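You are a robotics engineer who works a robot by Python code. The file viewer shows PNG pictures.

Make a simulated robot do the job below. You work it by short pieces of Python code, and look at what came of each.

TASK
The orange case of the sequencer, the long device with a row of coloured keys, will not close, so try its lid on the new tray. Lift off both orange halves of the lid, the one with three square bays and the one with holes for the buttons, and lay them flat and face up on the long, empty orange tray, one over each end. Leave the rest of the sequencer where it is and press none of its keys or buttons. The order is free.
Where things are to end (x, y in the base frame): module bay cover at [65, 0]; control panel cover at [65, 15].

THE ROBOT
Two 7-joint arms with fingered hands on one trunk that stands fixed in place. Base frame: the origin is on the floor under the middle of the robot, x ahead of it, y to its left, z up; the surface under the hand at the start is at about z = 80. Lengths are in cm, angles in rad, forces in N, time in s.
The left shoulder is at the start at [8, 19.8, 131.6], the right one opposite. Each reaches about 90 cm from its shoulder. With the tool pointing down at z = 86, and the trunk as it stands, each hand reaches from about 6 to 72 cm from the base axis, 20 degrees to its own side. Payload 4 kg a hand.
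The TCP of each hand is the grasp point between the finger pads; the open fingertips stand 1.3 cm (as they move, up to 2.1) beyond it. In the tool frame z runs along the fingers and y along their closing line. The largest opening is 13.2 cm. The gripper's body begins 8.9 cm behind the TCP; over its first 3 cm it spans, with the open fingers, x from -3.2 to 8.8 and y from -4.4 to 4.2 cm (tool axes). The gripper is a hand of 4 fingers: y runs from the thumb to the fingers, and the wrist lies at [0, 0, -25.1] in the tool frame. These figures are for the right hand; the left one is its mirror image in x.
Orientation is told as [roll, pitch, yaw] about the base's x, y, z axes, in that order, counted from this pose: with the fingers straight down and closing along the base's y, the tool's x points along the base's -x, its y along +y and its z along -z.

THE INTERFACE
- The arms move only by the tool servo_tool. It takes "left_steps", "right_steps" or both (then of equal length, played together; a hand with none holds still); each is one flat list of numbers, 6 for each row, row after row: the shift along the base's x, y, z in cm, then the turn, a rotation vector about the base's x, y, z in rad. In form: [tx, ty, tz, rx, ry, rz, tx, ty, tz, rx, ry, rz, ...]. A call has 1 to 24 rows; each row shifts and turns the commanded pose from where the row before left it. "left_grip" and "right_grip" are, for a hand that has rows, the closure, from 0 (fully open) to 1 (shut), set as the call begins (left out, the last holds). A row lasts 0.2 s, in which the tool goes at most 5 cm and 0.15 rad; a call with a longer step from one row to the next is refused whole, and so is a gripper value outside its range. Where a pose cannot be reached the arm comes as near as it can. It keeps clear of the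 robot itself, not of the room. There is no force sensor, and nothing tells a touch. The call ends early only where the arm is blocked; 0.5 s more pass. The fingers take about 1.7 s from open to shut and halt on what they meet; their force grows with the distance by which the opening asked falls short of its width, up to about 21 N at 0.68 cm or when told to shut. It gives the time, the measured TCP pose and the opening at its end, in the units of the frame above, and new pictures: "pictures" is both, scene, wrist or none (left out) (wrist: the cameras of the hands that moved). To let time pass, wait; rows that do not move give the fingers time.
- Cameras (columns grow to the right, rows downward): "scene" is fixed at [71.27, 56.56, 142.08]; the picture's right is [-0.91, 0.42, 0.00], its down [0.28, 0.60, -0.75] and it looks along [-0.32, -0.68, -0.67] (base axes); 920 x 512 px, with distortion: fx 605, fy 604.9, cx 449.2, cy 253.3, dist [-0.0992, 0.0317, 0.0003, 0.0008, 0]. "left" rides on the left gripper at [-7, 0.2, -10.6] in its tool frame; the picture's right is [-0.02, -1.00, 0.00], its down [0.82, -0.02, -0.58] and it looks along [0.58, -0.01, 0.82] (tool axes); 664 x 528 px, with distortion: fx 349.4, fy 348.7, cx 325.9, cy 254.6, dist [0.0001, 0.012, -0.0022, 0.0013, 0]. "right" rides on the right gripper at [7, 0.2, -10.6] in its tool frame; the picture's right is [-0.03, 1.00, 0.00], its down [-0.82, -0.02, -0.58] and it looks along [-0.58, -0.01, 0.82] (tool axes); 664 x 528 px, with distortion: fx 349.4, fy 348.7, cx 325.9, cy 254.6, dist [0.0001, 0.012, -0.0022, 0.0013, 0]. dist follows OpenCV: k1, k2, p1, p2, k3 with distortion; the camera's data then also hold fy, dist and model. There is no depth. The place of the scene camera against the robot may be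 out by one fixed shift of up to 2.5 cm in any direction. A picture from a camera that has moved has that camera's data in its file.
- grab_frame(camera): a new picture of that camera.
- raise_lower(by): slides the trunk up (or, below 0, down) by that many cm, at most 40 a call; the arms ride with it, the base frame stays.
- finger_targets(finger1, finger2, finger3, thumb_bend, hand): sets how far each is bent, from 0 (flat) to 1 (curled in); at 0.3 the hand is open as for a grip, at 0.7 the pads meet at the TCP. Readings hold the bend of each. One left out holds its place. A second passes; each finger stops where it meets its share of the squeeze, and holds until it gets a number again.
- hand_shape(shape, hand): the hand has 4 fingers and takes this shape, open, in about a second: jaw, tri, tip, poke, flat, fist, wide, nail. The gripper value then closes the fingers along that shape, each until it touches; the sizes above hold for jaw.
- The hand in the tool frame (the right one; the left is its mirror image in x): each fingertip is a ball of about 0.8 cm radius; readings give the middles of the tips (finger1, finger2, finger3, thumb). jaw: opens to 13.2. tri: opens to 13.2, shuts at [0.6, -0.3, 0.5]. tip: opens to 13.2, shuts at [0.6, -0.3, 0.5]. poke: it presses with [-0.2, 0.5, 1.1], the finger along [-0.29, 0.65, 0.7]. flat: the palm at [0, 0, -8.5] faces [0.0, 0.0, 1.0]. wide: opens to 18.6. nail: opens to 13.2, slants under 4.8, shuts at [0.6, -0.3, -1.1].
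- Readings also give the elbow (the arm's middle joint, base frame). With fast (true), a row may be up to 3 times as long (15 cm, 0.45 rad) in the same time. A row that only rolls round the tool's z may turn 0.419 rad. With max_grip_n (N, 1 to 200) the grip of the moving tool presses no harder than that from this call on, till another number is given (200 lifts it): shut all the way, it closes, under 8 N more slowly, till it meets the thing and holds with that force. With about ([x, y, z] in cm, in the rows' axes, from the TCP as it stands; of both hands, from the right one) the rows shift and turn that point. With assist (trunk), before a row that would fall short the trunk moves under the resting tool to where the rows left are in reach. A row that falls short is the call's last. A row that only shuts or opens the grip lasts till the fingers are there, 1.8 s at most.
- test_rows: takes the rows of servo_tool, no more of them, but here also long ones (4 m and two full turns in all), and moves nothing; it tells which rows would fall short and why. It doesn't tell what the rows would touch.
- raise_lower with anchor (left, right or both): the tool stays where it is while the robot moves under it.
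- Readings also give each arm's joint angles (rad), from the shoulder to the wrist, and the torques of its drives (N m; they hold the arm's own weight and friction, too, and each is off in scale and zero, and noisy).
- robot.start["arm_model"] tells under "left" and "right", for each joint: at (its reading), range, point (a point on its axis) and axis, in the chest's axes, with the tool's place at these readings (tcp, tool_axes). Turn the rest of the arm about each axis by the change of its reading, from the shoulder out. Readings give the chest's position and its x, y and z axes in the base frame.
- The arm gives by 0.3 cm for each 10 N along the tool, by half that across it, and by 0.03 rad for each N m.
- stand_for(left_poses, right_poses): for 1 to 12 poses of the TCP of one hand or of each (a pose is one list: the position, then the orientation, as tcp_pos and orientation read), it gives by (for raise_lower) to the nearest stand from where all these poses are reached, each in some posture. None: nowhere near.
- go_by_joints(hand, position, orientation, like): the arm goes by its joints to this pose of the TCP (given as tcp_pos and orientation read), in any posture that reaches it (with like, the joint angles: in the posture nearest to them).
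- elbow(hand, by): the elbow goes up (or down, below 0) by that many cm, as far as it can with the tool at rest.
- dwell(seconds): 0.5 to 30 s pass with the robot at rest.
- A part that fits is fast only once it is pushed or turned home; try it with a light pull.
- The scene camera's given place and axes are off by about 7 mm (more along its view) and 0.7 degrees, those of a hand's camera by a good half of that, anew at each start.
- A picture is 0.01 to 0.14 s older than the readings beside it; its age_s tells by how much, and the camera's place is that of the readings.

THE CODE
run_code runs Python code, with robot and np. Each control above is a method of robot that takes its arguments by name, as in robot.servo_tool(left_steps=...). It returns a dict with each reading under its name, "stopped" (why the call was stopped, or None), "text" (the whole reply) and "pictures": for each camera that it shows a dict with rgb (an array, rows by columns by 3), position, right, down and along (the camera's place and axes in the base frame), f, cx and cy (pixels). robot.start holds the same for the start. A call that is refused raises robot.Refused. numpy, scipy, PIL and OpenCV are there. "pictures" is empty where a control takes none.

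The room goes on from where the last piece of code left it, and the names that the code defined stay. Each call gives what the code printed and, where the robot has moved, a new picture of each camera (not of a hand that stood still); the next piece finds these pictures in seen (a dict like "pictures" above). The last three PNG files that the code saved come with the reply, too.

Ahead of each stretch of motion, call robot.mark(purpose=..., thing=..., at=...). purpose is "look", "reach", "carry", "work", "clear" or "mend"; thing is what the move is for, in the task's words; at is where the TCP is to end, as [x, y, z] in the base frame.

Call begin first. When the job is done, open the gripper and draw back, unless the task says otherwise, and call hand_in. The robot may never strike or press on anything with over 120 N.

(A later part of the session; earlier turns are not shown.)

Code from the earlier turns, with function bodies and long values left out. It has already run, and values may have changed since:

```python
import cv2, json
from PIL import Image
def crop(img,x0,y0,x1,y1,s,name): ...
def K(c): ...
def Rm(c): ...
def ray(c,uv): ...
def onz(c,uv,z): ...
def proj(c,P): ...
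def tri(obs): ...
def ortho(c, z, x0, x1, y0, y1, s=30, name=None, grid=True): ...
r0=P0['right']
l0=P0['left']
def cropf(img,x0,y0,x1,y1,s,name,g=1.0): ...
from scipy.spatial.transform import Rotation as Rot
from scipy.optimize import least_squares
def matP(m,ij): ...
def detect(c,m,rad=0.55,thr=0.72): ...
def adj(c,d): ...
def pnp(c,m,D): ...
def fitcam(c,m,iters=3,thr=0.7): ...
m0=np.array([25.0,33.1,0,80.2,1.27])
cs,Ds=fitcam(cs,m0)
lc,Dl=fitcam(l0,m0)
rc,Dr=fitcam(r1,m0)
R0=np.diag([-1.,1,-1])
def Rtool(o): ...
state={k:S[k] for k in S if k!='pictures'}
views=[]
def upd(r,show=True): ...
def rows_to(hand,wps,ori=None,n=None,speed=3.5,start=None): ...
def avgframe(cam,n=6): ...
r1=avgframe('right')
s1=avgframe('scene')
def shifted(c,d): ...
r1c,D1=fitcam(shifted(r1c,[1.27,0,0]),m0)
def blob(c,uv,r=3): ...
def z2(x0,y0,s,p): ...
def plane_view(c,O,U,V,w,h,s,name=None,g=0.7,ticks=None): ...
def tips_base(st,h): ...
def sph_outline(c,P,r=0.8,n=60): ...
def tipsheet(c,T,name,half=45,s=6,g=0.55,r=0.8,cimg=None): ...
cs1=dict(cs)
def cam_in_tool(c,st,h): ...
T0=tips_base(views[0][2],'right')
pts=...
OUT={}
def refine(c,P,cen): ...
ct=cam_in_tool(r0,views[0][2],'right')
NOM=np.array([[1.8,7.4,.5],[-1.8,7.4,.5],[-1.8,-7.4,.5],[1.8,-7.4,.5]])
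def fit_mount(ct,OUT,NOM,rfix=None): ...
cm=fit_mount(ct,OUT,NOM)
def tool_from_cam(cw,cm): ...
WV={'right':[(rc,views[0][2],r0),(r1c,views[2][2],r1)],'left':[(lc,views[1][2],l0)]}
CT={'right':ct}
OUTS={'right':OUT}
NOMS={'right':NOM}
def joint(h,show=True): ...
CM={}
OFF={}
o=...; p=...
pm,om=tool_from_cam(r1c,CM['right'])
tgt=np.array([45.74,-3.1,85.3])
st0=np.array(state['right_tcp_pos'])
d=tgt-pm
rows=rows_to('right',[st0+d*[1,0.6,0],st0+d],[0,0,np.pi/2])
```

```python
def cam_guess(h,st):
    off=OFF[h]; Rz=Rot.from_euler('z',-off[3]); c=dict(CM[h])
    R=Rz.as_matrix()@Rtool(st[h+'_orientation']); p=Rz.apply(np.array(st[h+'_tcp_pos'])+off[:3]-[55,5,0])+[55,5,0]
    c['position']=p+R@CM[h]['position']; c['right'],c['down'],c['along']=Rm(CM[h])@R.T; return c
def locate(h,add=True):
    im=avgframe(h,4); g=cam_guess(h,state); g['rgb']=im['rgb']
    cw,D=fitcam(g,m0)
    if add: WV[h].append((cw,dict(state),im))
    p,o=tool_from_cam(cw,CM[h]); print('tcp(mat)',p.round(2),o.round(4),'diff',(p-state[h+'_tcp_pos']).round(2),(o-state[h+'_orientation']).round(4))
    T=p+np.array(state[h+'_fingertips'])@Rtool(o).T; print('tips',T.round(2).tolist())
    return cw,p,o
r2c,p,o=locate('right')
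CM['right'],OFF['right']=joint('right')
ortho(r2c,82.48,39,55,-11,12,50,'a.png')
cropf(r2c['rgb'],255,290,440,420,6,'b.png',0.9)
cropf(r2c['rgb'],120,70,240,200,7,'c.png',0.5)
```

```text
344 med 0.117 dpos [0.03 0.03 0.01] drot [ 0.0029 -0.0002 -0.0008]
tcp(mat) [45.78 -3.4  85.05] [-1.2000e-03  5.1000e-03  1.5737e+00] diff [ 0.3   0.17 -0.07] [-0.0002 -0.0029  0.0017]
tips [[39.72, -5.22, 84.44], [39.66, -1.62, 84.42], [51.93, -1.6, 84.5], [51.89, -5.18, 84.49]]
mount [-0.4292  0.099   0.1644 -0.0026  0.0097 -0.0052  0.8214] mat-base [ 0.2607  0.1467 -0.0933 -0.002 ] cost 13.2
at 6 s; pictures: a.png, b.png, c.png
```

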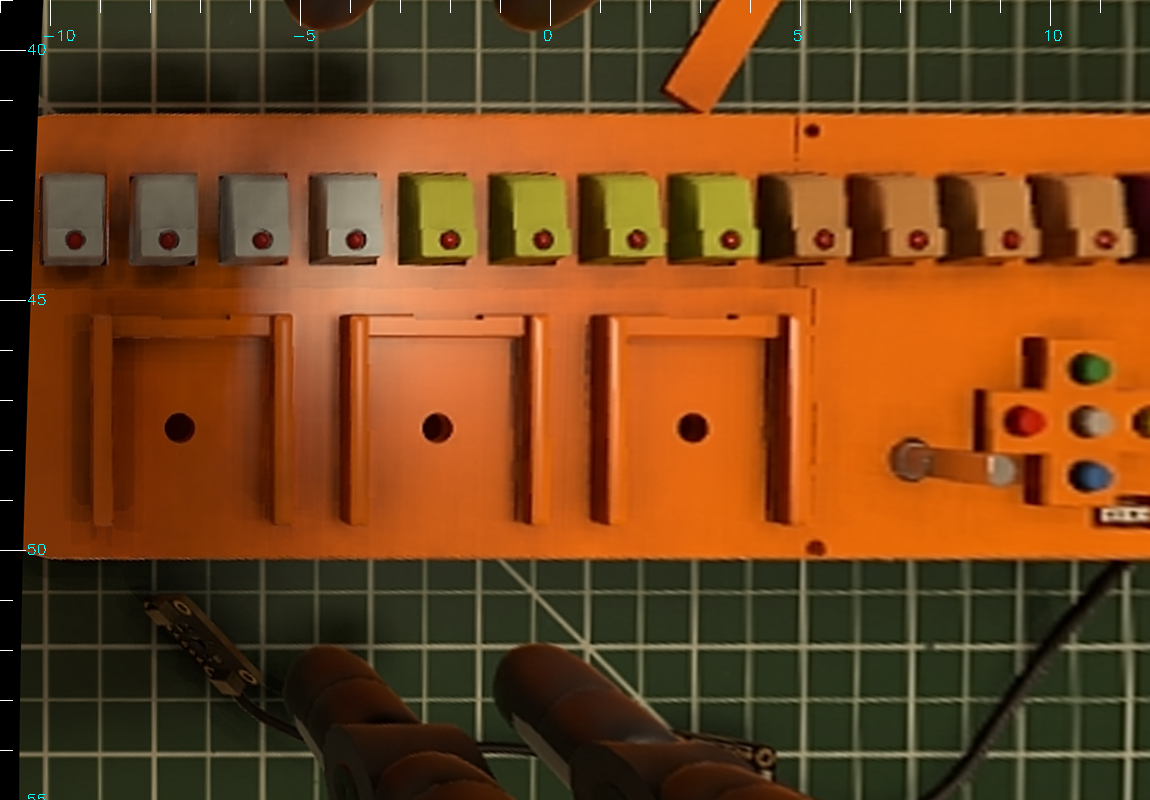

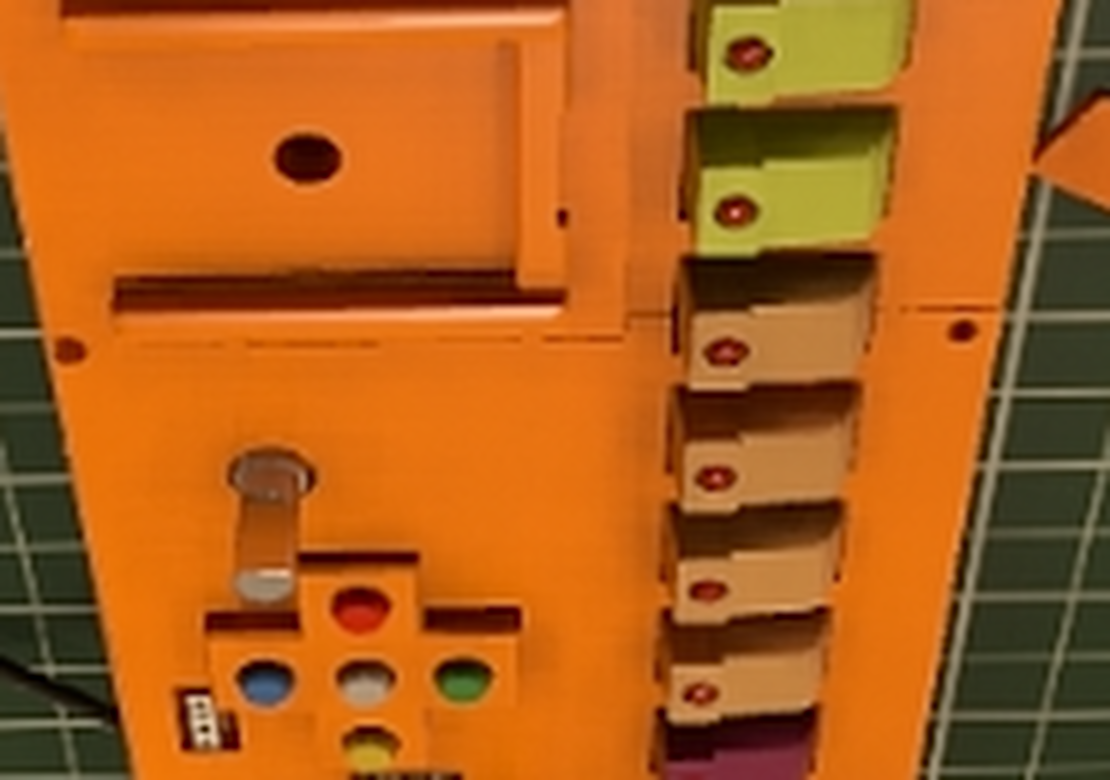

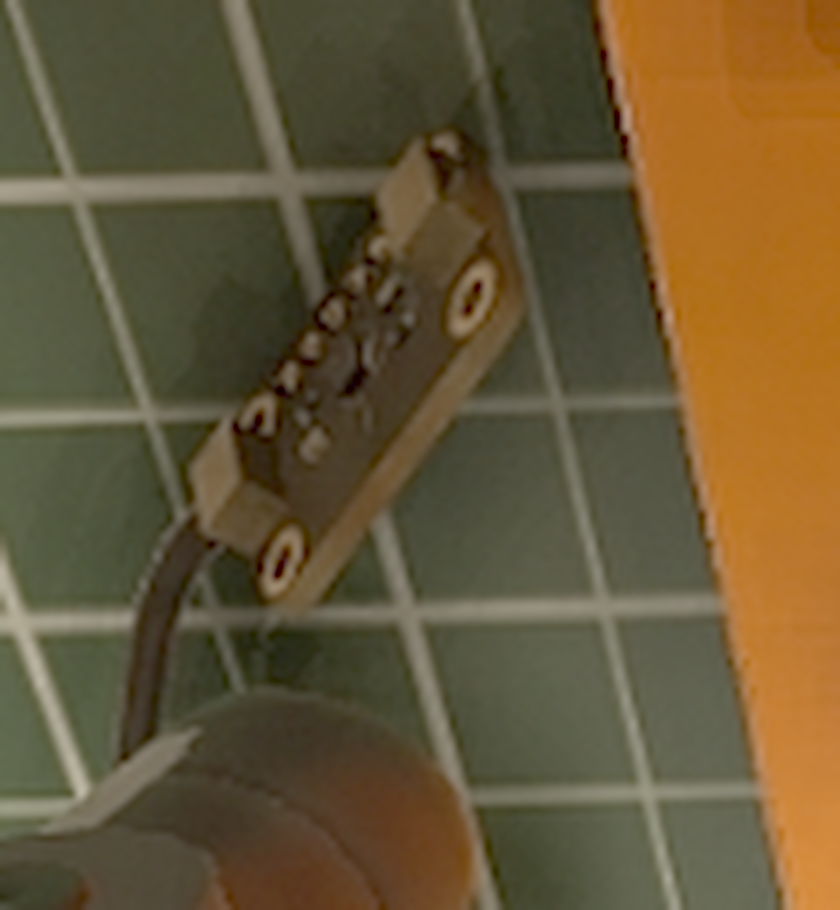

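```python
rows=np.array([[-0.02,0.5,-0.6,0.002,0,-0.001],[-0.02,0.25,-0.8,0.002,0,-0.001],[0,0.05,-0.55,0.001,0,0],[0,0,-0.25,0,0,0]])
robot.mark(purpose='reach',thing='module bay cover',at=[45.45,-2.8,82.9])
r=upd(robot.servo_tool(right_steps=rows.ravel().tolist(),right_grip=0.25,pictures='both'),False)
for k in('right_tcp_pos','right_orientation','right_width','right_fingertips'):print(k,state[k])
r3c,p,o=locate('right')
s3=dict(cs);s3['rgb']=avgframe('scene')['rgb']
cropf(s3['rgb'],370,220,500,320,8,'a.png',0.7)
tipsheet(r3c,p+np.array(state['right_fingertips'])@Rtool(o).T,'b.png')
```

```text
right_tcp_pos [45.35, -2.47, 83.07]
right_orientation [-0.001, 0.008, 1.57]
right_width 9.89
right_fingertips [[1.84, 5.8, 0.51], [-1.87, 5.87, 0.51], [-1.82, -5.83, 0.41], [1.75, -5.78, 0.43]]
196 med 0.109 dpos [ 0.09 -0.1  -0.07] drot [0.0015 0.     0.0012]
tcp(mat) [45.71 -2.43 82.92] [-1.0000e-03  6.5000e-03  1.5732e+00] diff [ 0.36  0.04 -0.15] [ 0.     -0.0015  0.0032]
tips [[39.91, -4.28, 82.41], [39.83, -0.57, 82.39], [51.53, -0.59, 82.5], [51.49, -4.16, 82.51]]
at 8 s; pictures: scene, right, a.png, b.png
```

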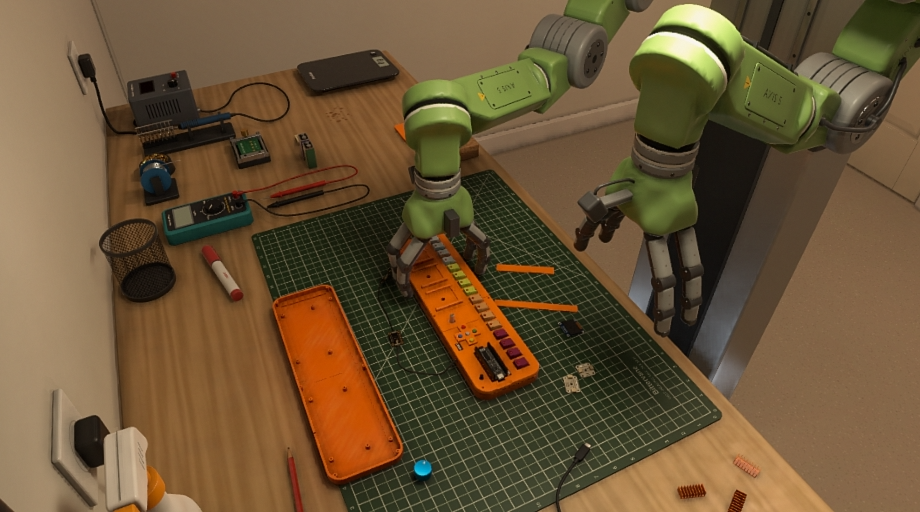

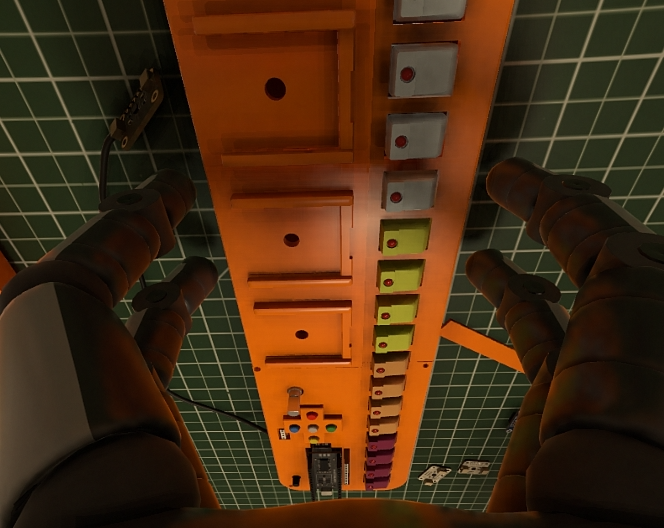

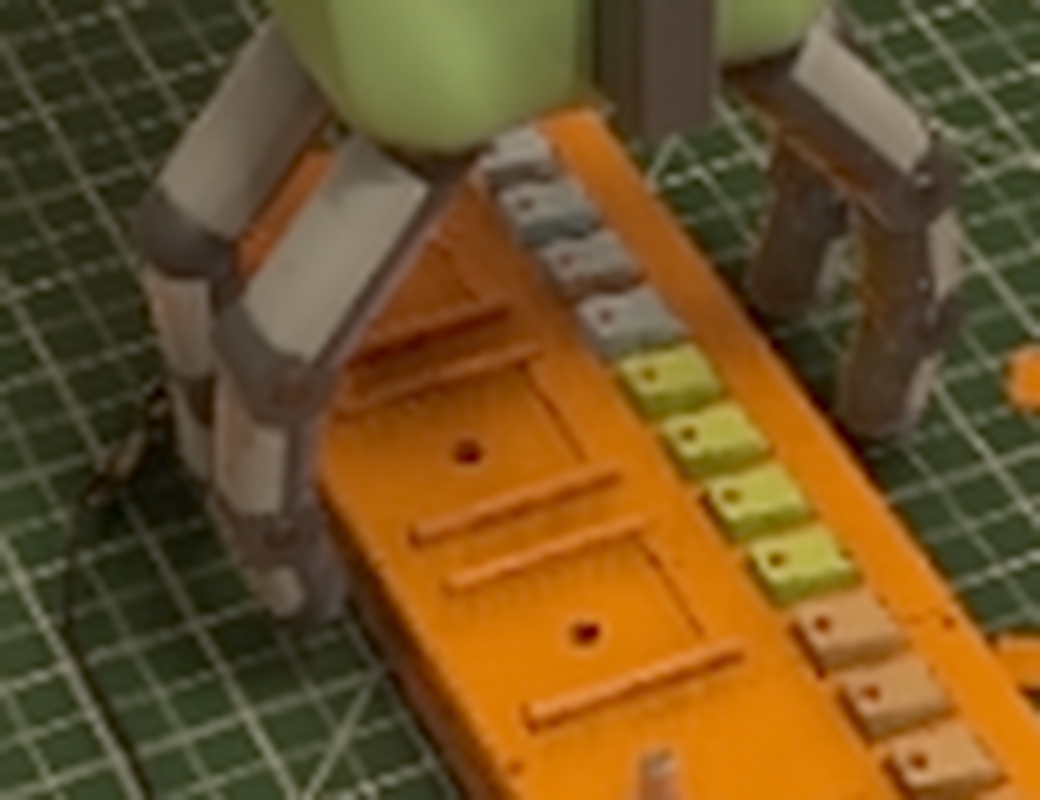

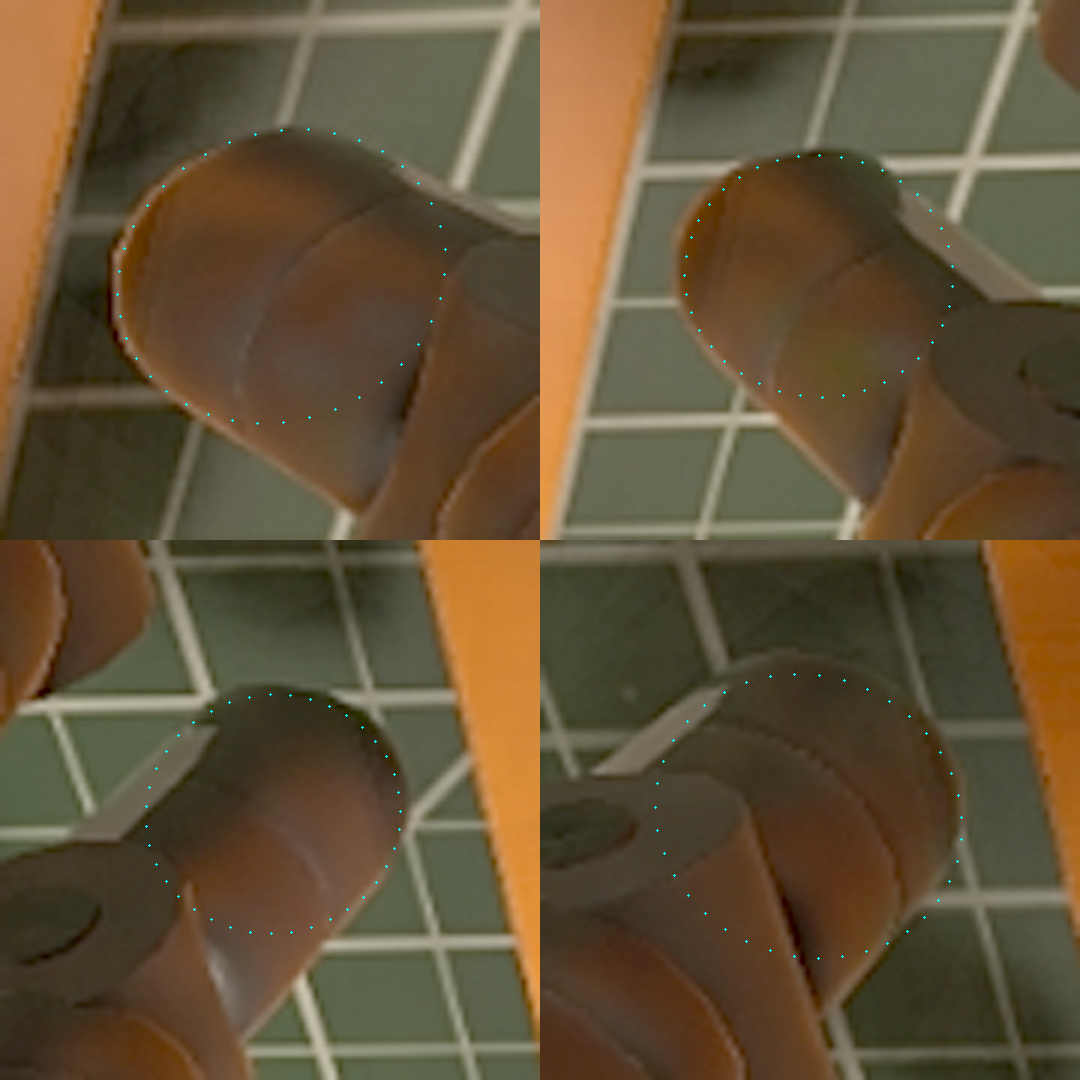

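```python
robot.mark(purpose='reach',thing='module bay cover',at=[45.4,-2.5,82.8])
r=upd(robot.servo_tool(right_steps=[0.03,0,-0.24,0,0,0]),False)
print(state['right_tcp_pos'])
r=upd(robot.servo_tool(right_steps=[0]*6,right_grip=1,max_grip_n=8,pictures='both'),False)
for k in('stopped','right_tcp_pos','right_orientation','right_width','right_fingertips'):print(k,state[k])
r4c,p4,o4=locate('right')
ortho(r4c,82.48,39,55,-11,12,50,'a.png');
```

```text
[45.36, -2.6, 82.73]
stopped None
right_tcp_pos [45.36, -2.61, 82.73]
right_orientation [-0.001, 0.008, 1.57]
right_width 8.58
right_fingertips [[1.77, 4.98, 0.54], [-1.74, 4.99, 0.55], [-1.78, -5.17, 0.5], [1.8, -5.15, 0.48]]
185 med 0.118 dpos [0.04 0.06 0.05] drot [ 0.0016 -0.      0.0015]
tcp(mat) [45.66 -2.4  82.7 ] [-1.0000e-03  6.4000e-03  1.5735e+00] diff [ 0.3   0.21 -0.03] [-0.     -0.0016  0.0035]
tips [[40.69, -4.19, 82.17], [40.67, -0.68, 82.14], [50.83, -0.61, 82.2], [50.82, -4.19, 82.24]]
at 10 s; pictures: scene, right, a.png
```

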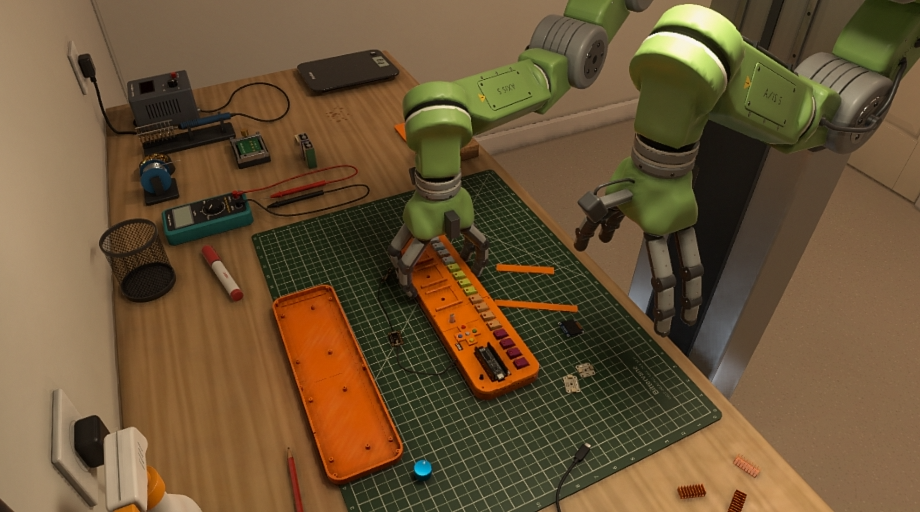

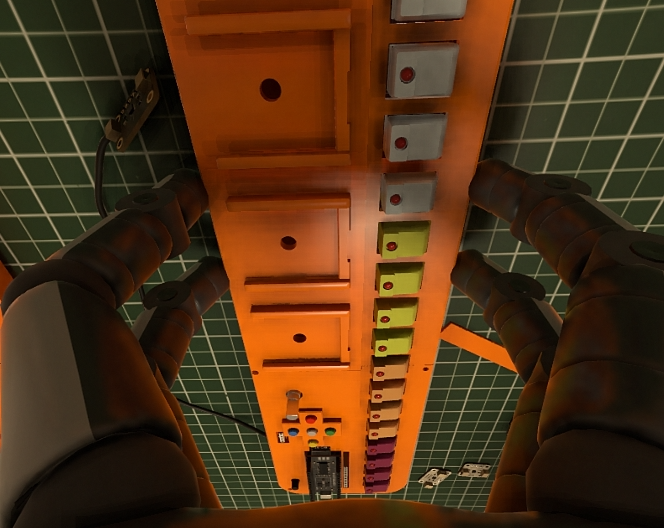

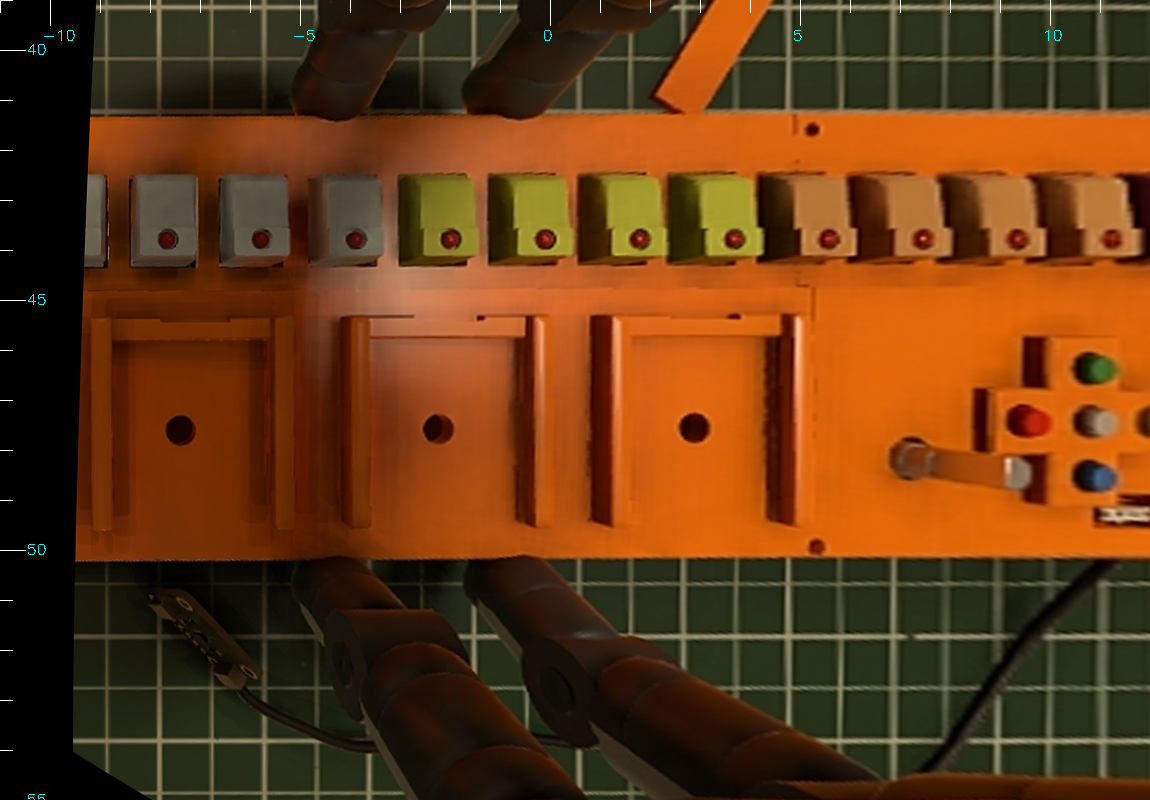

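```python
sA=avgframe('scene')
robot.mark(purpose='carry',thing='module bay cover',at=[45.4,-2.6,83.3])
r=upd(robot.servo_tool(right_steps=[0,0,0.15,0,0,0, 0,0,0.2,0,0,0, 0,0,0.25,0,0,0],pictures='both'),False)
for k in('stopped','right_tcp_pos','right_orientation','right_width','right_fingertips'):print(k,state[k])
r5c,p5,o5=locate('right')
ortho(r5c,82.48,39,55,-11,12,50,'a.png');
sB=avgframe('scene')
cropf(sB['rgb'],370,220,560,410,5,'b.png',0.7)
d=np.abs(sB['rgb'].astype(int)-sA['rgb']).astype('u1')
cropf(np.clip(d*4.,0,255),370,220,560,410,5,'c.png',1)
```

```text
stopped None
right_tcp_pos [45.45, -2.57, 83.31]
right_orientation [-0.003, 0.008, 1.572]
right_width 8.5
right_fingertips [[1.77, 4.98, 0.54], [-1.74, 4.99, 0.55], [-1.78, -5.17, 0.5], [1.8, -5.15, 0.48]]
215 med 0.133 dpos [ 0.11 -0.02  0.01] drot [0.0018 0.0014 0.0001]
tcp(mat) [45.82 -2.44 83.24] [-0.0016  0.0062  1.5742] diff [ 0.37  0.13 -0.07] [ 0.0014 -0.0018  0.0022]
tips [[40.85, -4.23, 82.71], [40.82, -0.72, 82.67], [50.98, -0.65, 82.74], [50.98, -4.23, 82.78]]
at 11 s; pictures: scene, right, a.png, b.png, c.png
```

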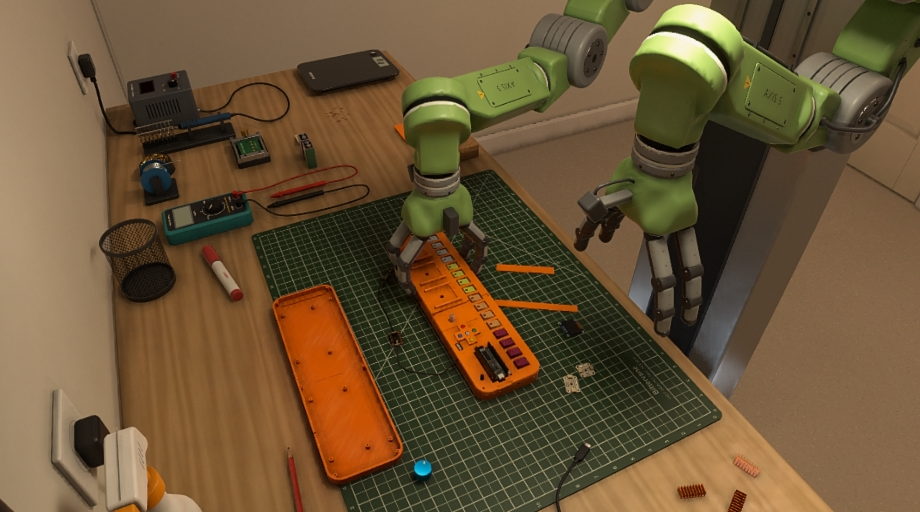

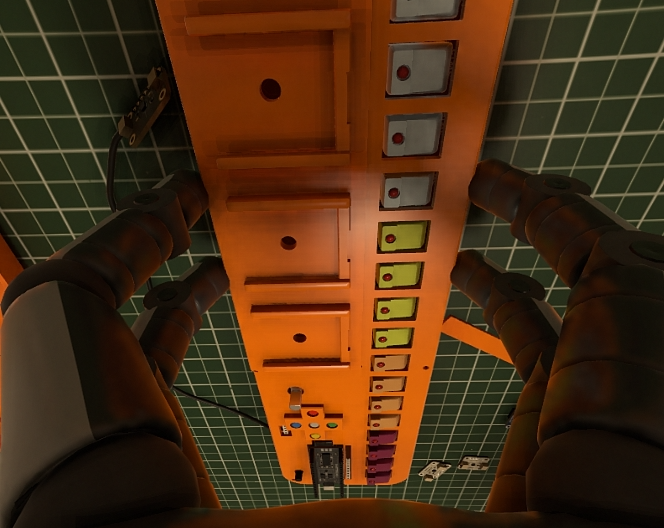

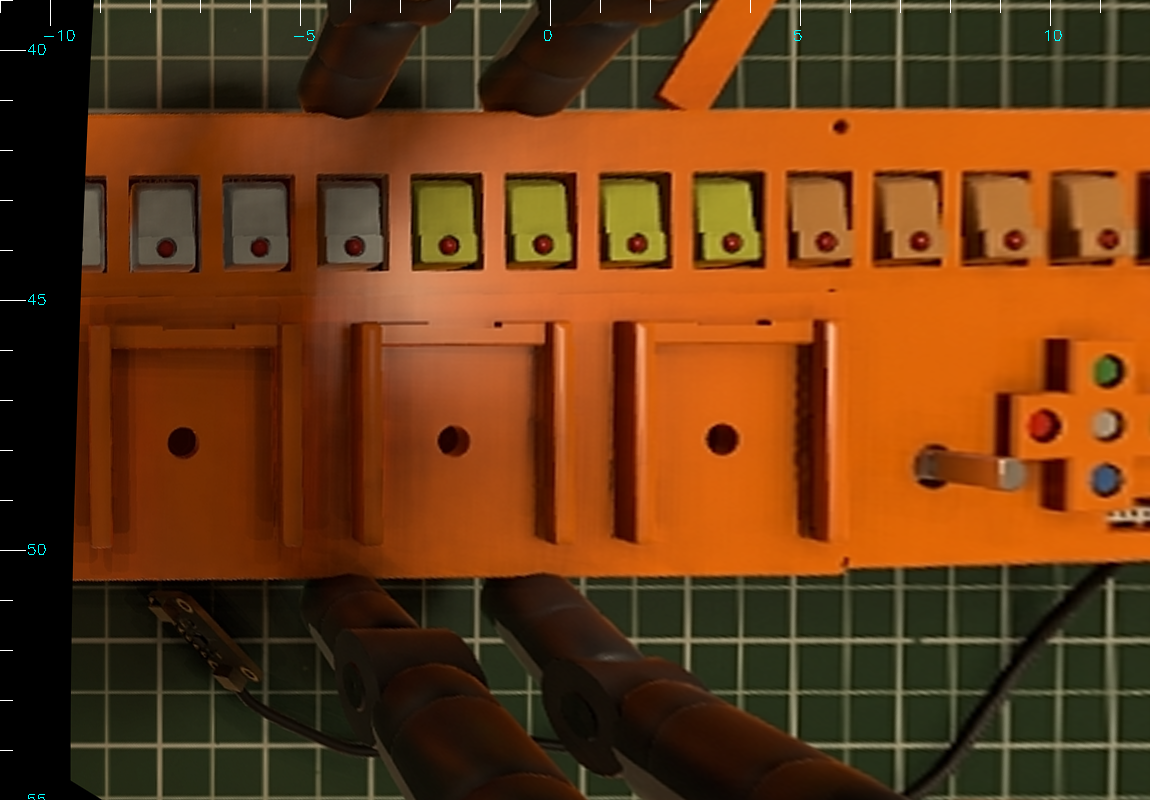

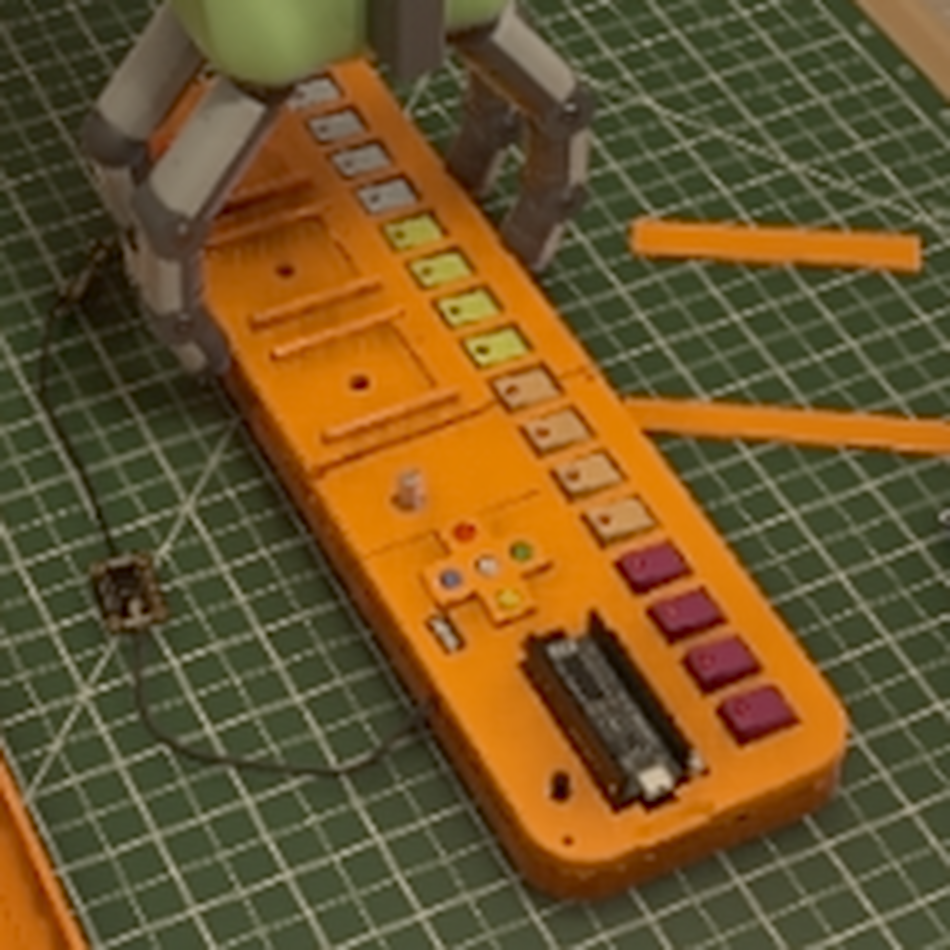

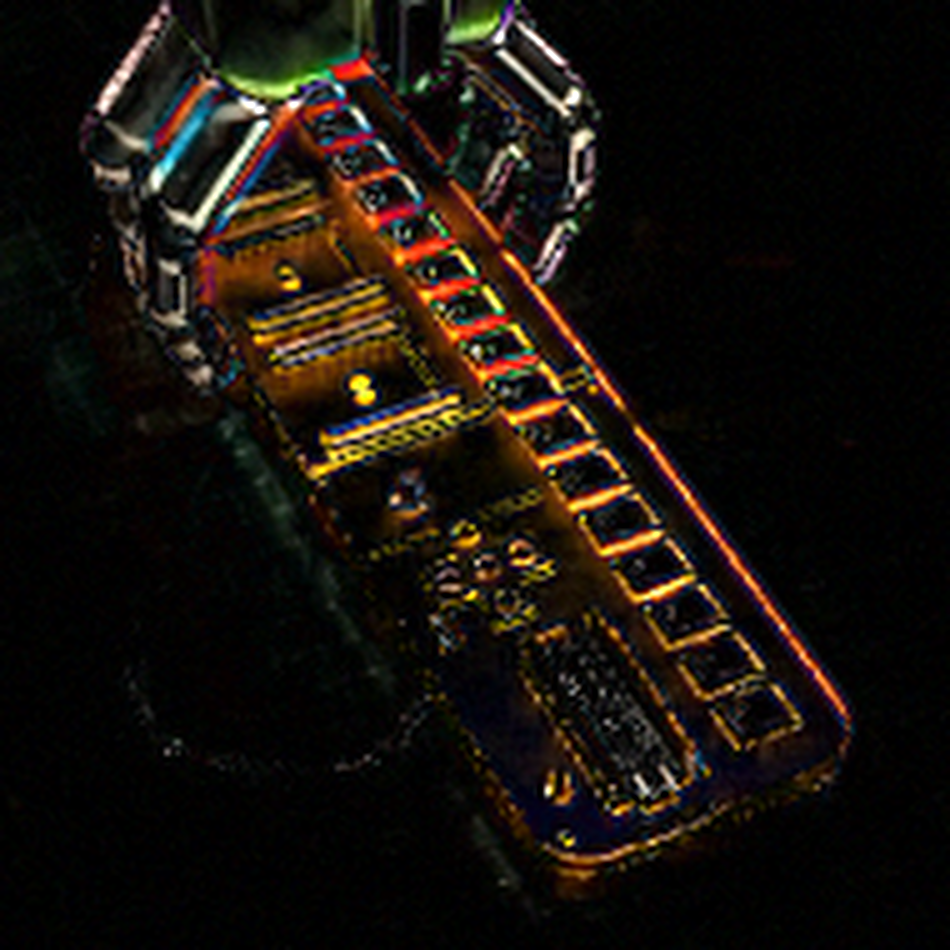

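```python
cropf(r5c['rgb'],240,335,440,435,6,'a.png',1.1)
A=cv2.resize(sA['rgb'][280:350,420:510],None,fx=11,fy=11,interpolation=cv2.INTER_LANCZOS4)
B=cv2.resize(sB['rgb'][280:350,420:510],None,fx=11,fy=11,interpolation=cv2.INTER_LANCZOS4)
Image.fromarray((255*(np.vstack([A,B])/255.)**0.75).astype('u1')).save('b.png')
csA=dict(cs);csA['rgb']=sA['rgb'];csB=dict(cs);csB['rgb']=sB['rgb']
A=plane_view(csA,[50.2,-4,84],[0,1,0],[0,0,-1],25,4.5,45,g=0.55);B=plane_view(csB,[50.2,-4,84],[0,1,0],[0,0,-1],25,4.5,45,g=0.55)
C=plane_view(csA,[52,19.6,84],[-1,0,0],[0,0,-1],12.5,4.5,45,g=0.55);Dd=plane_view(csB,[52,19.6,84],[-1,0,0],[0,0,-1],12.5,4.5,45,g=0.55)
E=np.hstack([C,Dd])[:,:A.shape[1]]
Image.fromarray(np.vstack([A,B,E])).save('c.png')
for nm,P in(('mid-x',[41.58,5.3,82.48]),('corner+y',[49.45,18.7,82.48])):
    for cS,cR,dz in((csA,r4c,0),(csB,r5c,0.5 if nm=='mid-x' else 0.1)):
        Q=np.array(P)+[0,0,dz]
        a=blob(cS,proj(cS,Q)[0],2); b=blob(cR,proj(cR,Q)[0],3)
        print(nm,a.round(2),b.round(2),tri([(cS,a),(cR,b)]))
```

```text
mid-x [489.33 295.8 ] [425.27 368.65] (array([41.46477195,  5.26931196, 82.51079135]), [array([-0.7,  0.5]), array([2.6, 1. ])])
mid-x [489.44 292.88] [426.17 367.3 ] (array([41.5010403 ,  5.21553762, 83.01077388]), [array([-1.1,  0.7]), array([4. , 1.5])])
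corner+y [482.29 387.13] [289.5  491.25] (array([49.48474573, 18.79342022, 82.5236391 ]), [array([ 0.3, -0.1]), array([-0.5, -0.1])])
corner+y [483.09 387.62] [292.62 484.2 ] (array([49.45316547, 18.92198526, 82.55855988]), [array([ 0.2, -0.1]), array([-0.4, -0.1])])
at 11 s; pictures: a.png, b.png, c.png
```

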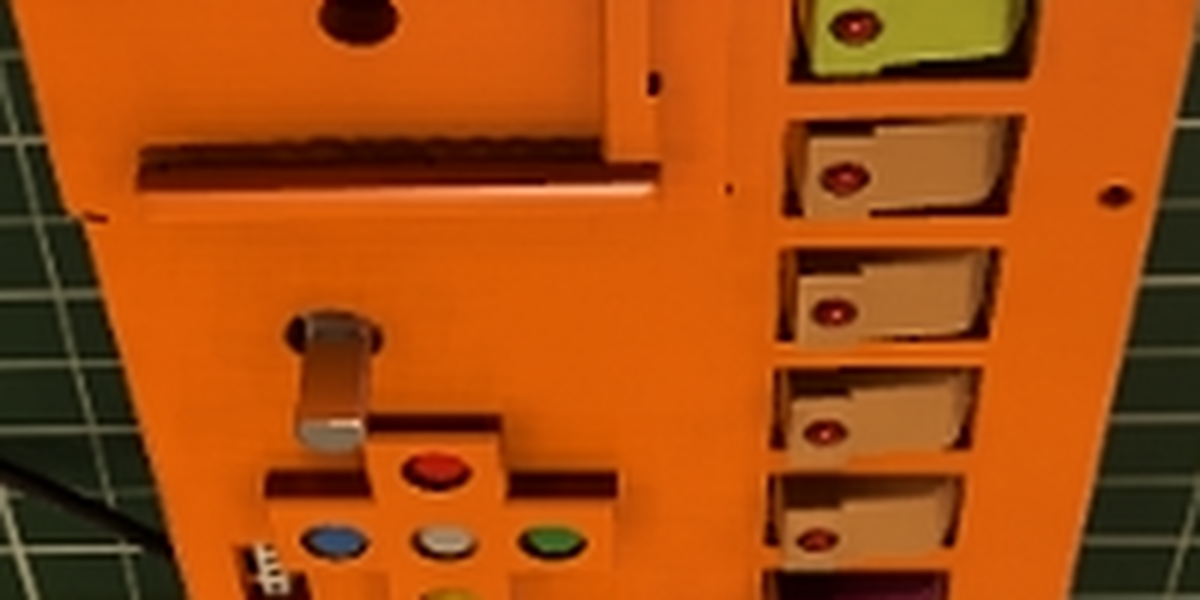

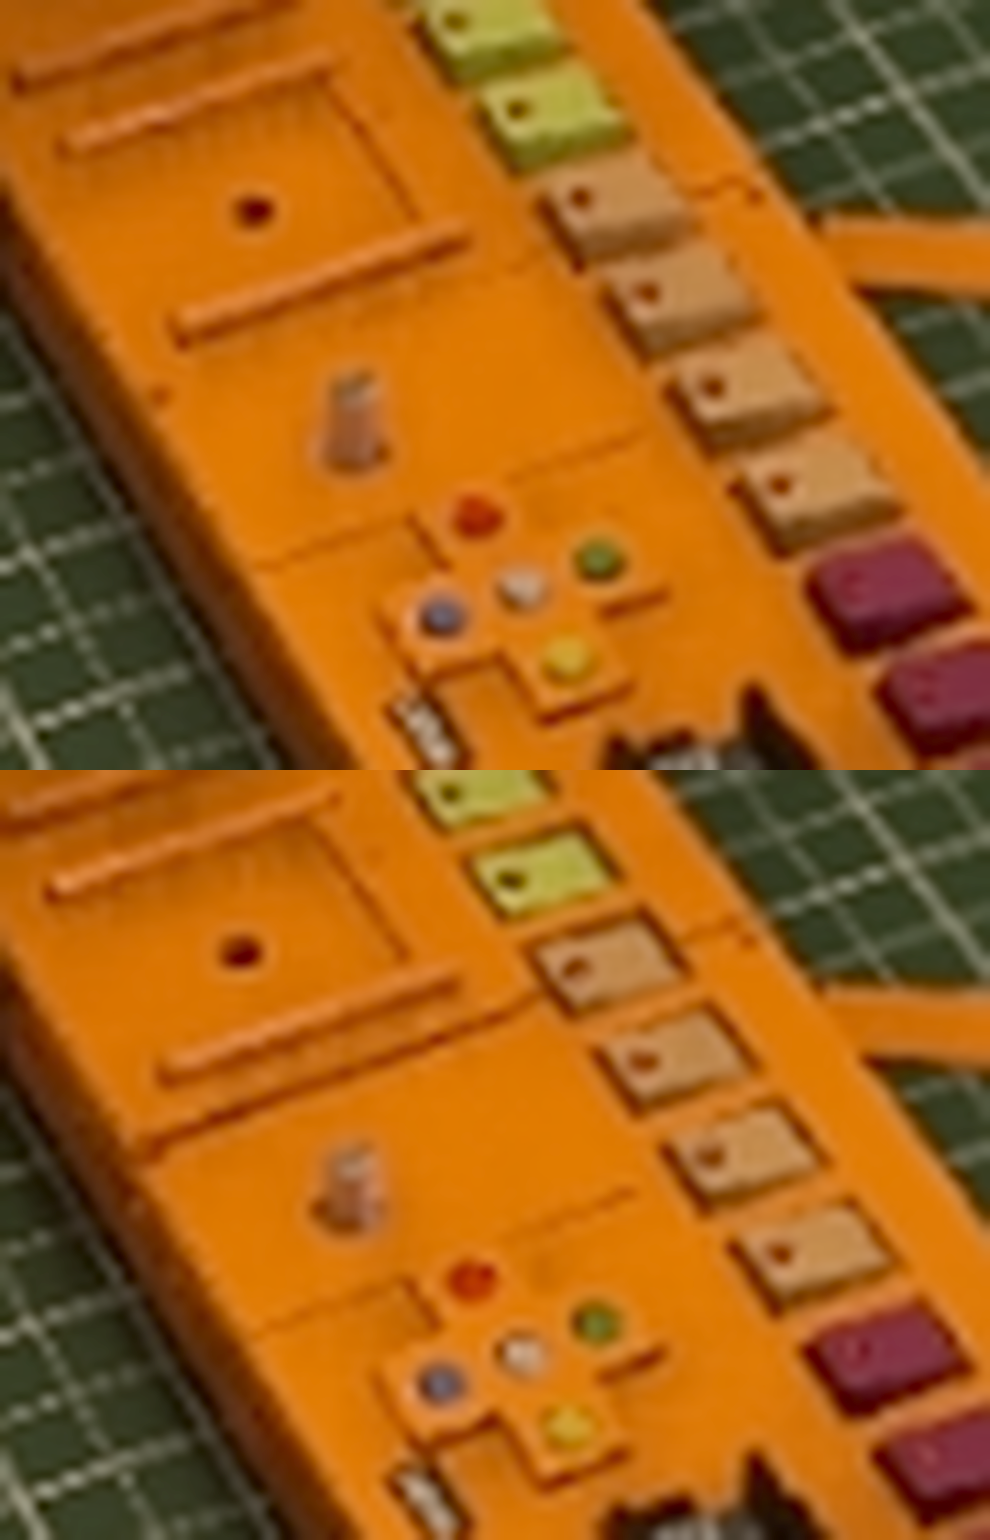

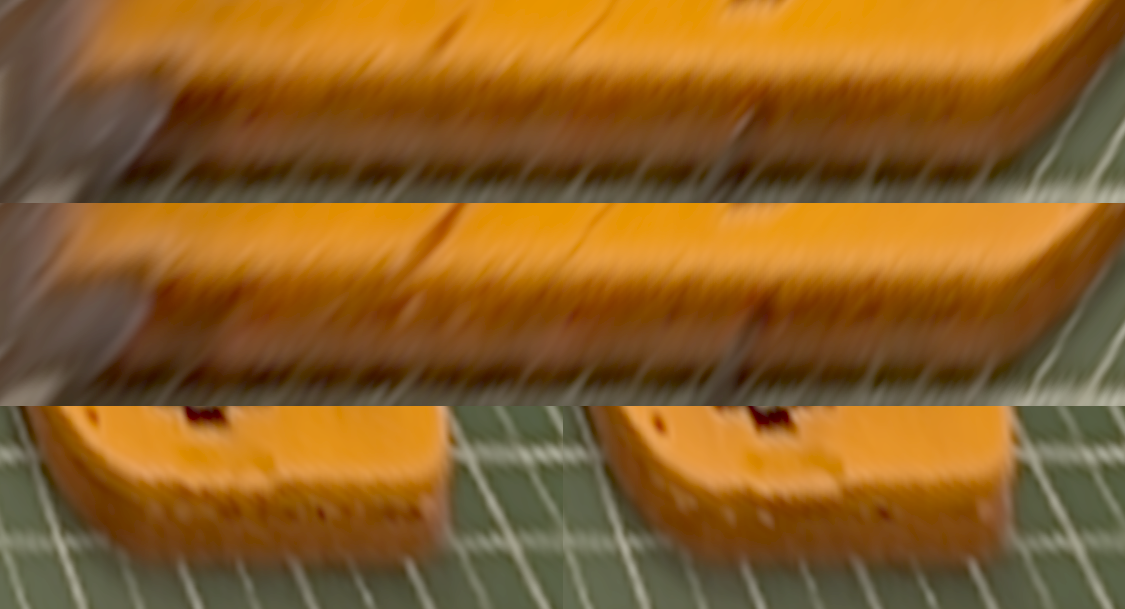

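```python
print(state['left_tcp_pos'],state['left_orientation'])
for yy in (12.3,13.5,14.5):
  for ang in(-1.571,):
    print(yy,robot.test_rows(left_steps=[13.1,yy-21.7,-9,0,0,ang, 0,0,-5.3,0,0,0])['text'])
print(robot.test_rows(left_steps=[13.1,13.0-21.7,-9,0,0,-1.571, 0,0,-5.3,0,0,0, 0,0,4,0,0,0, 19.5,3.5,0,0,0,0, 0,0,-4,0,0,0],right_steps=[0]*12+[0,0,4,0,0,0, 19.5,3,0,0,0,0, 0,0,-4.5,0,0,0])['text'])
lt=cam_in_tool(l0,views[1][2],'left'); lt['position']=np.array([-7,0.2,-10.6])
NOML=NOM*[-1,1,1]
l1=avgframe('left')
tipsheet(lt,NOML,'a.png',cimg=l1['rgb'])
# cable and shaft
cropf(sB['rgb'],385,340,475,390,11,'b.png',0.6)
cropf(r5c['rgb'],150,370,300,450,7,'c.png',0.5)
```

```text
[32.39, 21.76, 97.26] [0.0, 0.003, 0.001]
12.3 every row is in reach
left fingertips at the last pose, as now bent (base frame): [[52.7, 10.4, 82.5], [52.7, 14.0, 82.5], [37.9, 14.0, 82.5], [37.9, 10.4, 82.5]]
13.5 every row is in reach
left fingertips at the last pose, as now bent (base frame): [[52.7, 11.6, 82.5], [52.7, 15.2, 82.5], [37.9, 15.2, 82.5], [37.9, 11.6, 82.5]]
14.5 every row is in reach
left fingertips at the last pose, as now bent (base frame): [[52.7, 12.6, 82.5], [52.7, 16.2, 82.5], [37.9, 16.2, 82.5], [37.9, 12.6, 82.5]]
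every row is in reach
left fingertips at the last pose, as now bent (base frame): [[72.2, 14.6, 82.5], [72.2, 18.2, 82.5], [57.4, 18.2, 82.5], [57.4, 14.6, 82.5]]
right fingertips at the last pose, as now bent (base frame): [[59.9, -1.3, 82.4], [59.9, 2.3, 82.4], [70.1, 2.3, 82.4], [70.1, -1.3, 82.4]]
at 11 s; pictures: scene, a.png, b.png, c.png
```

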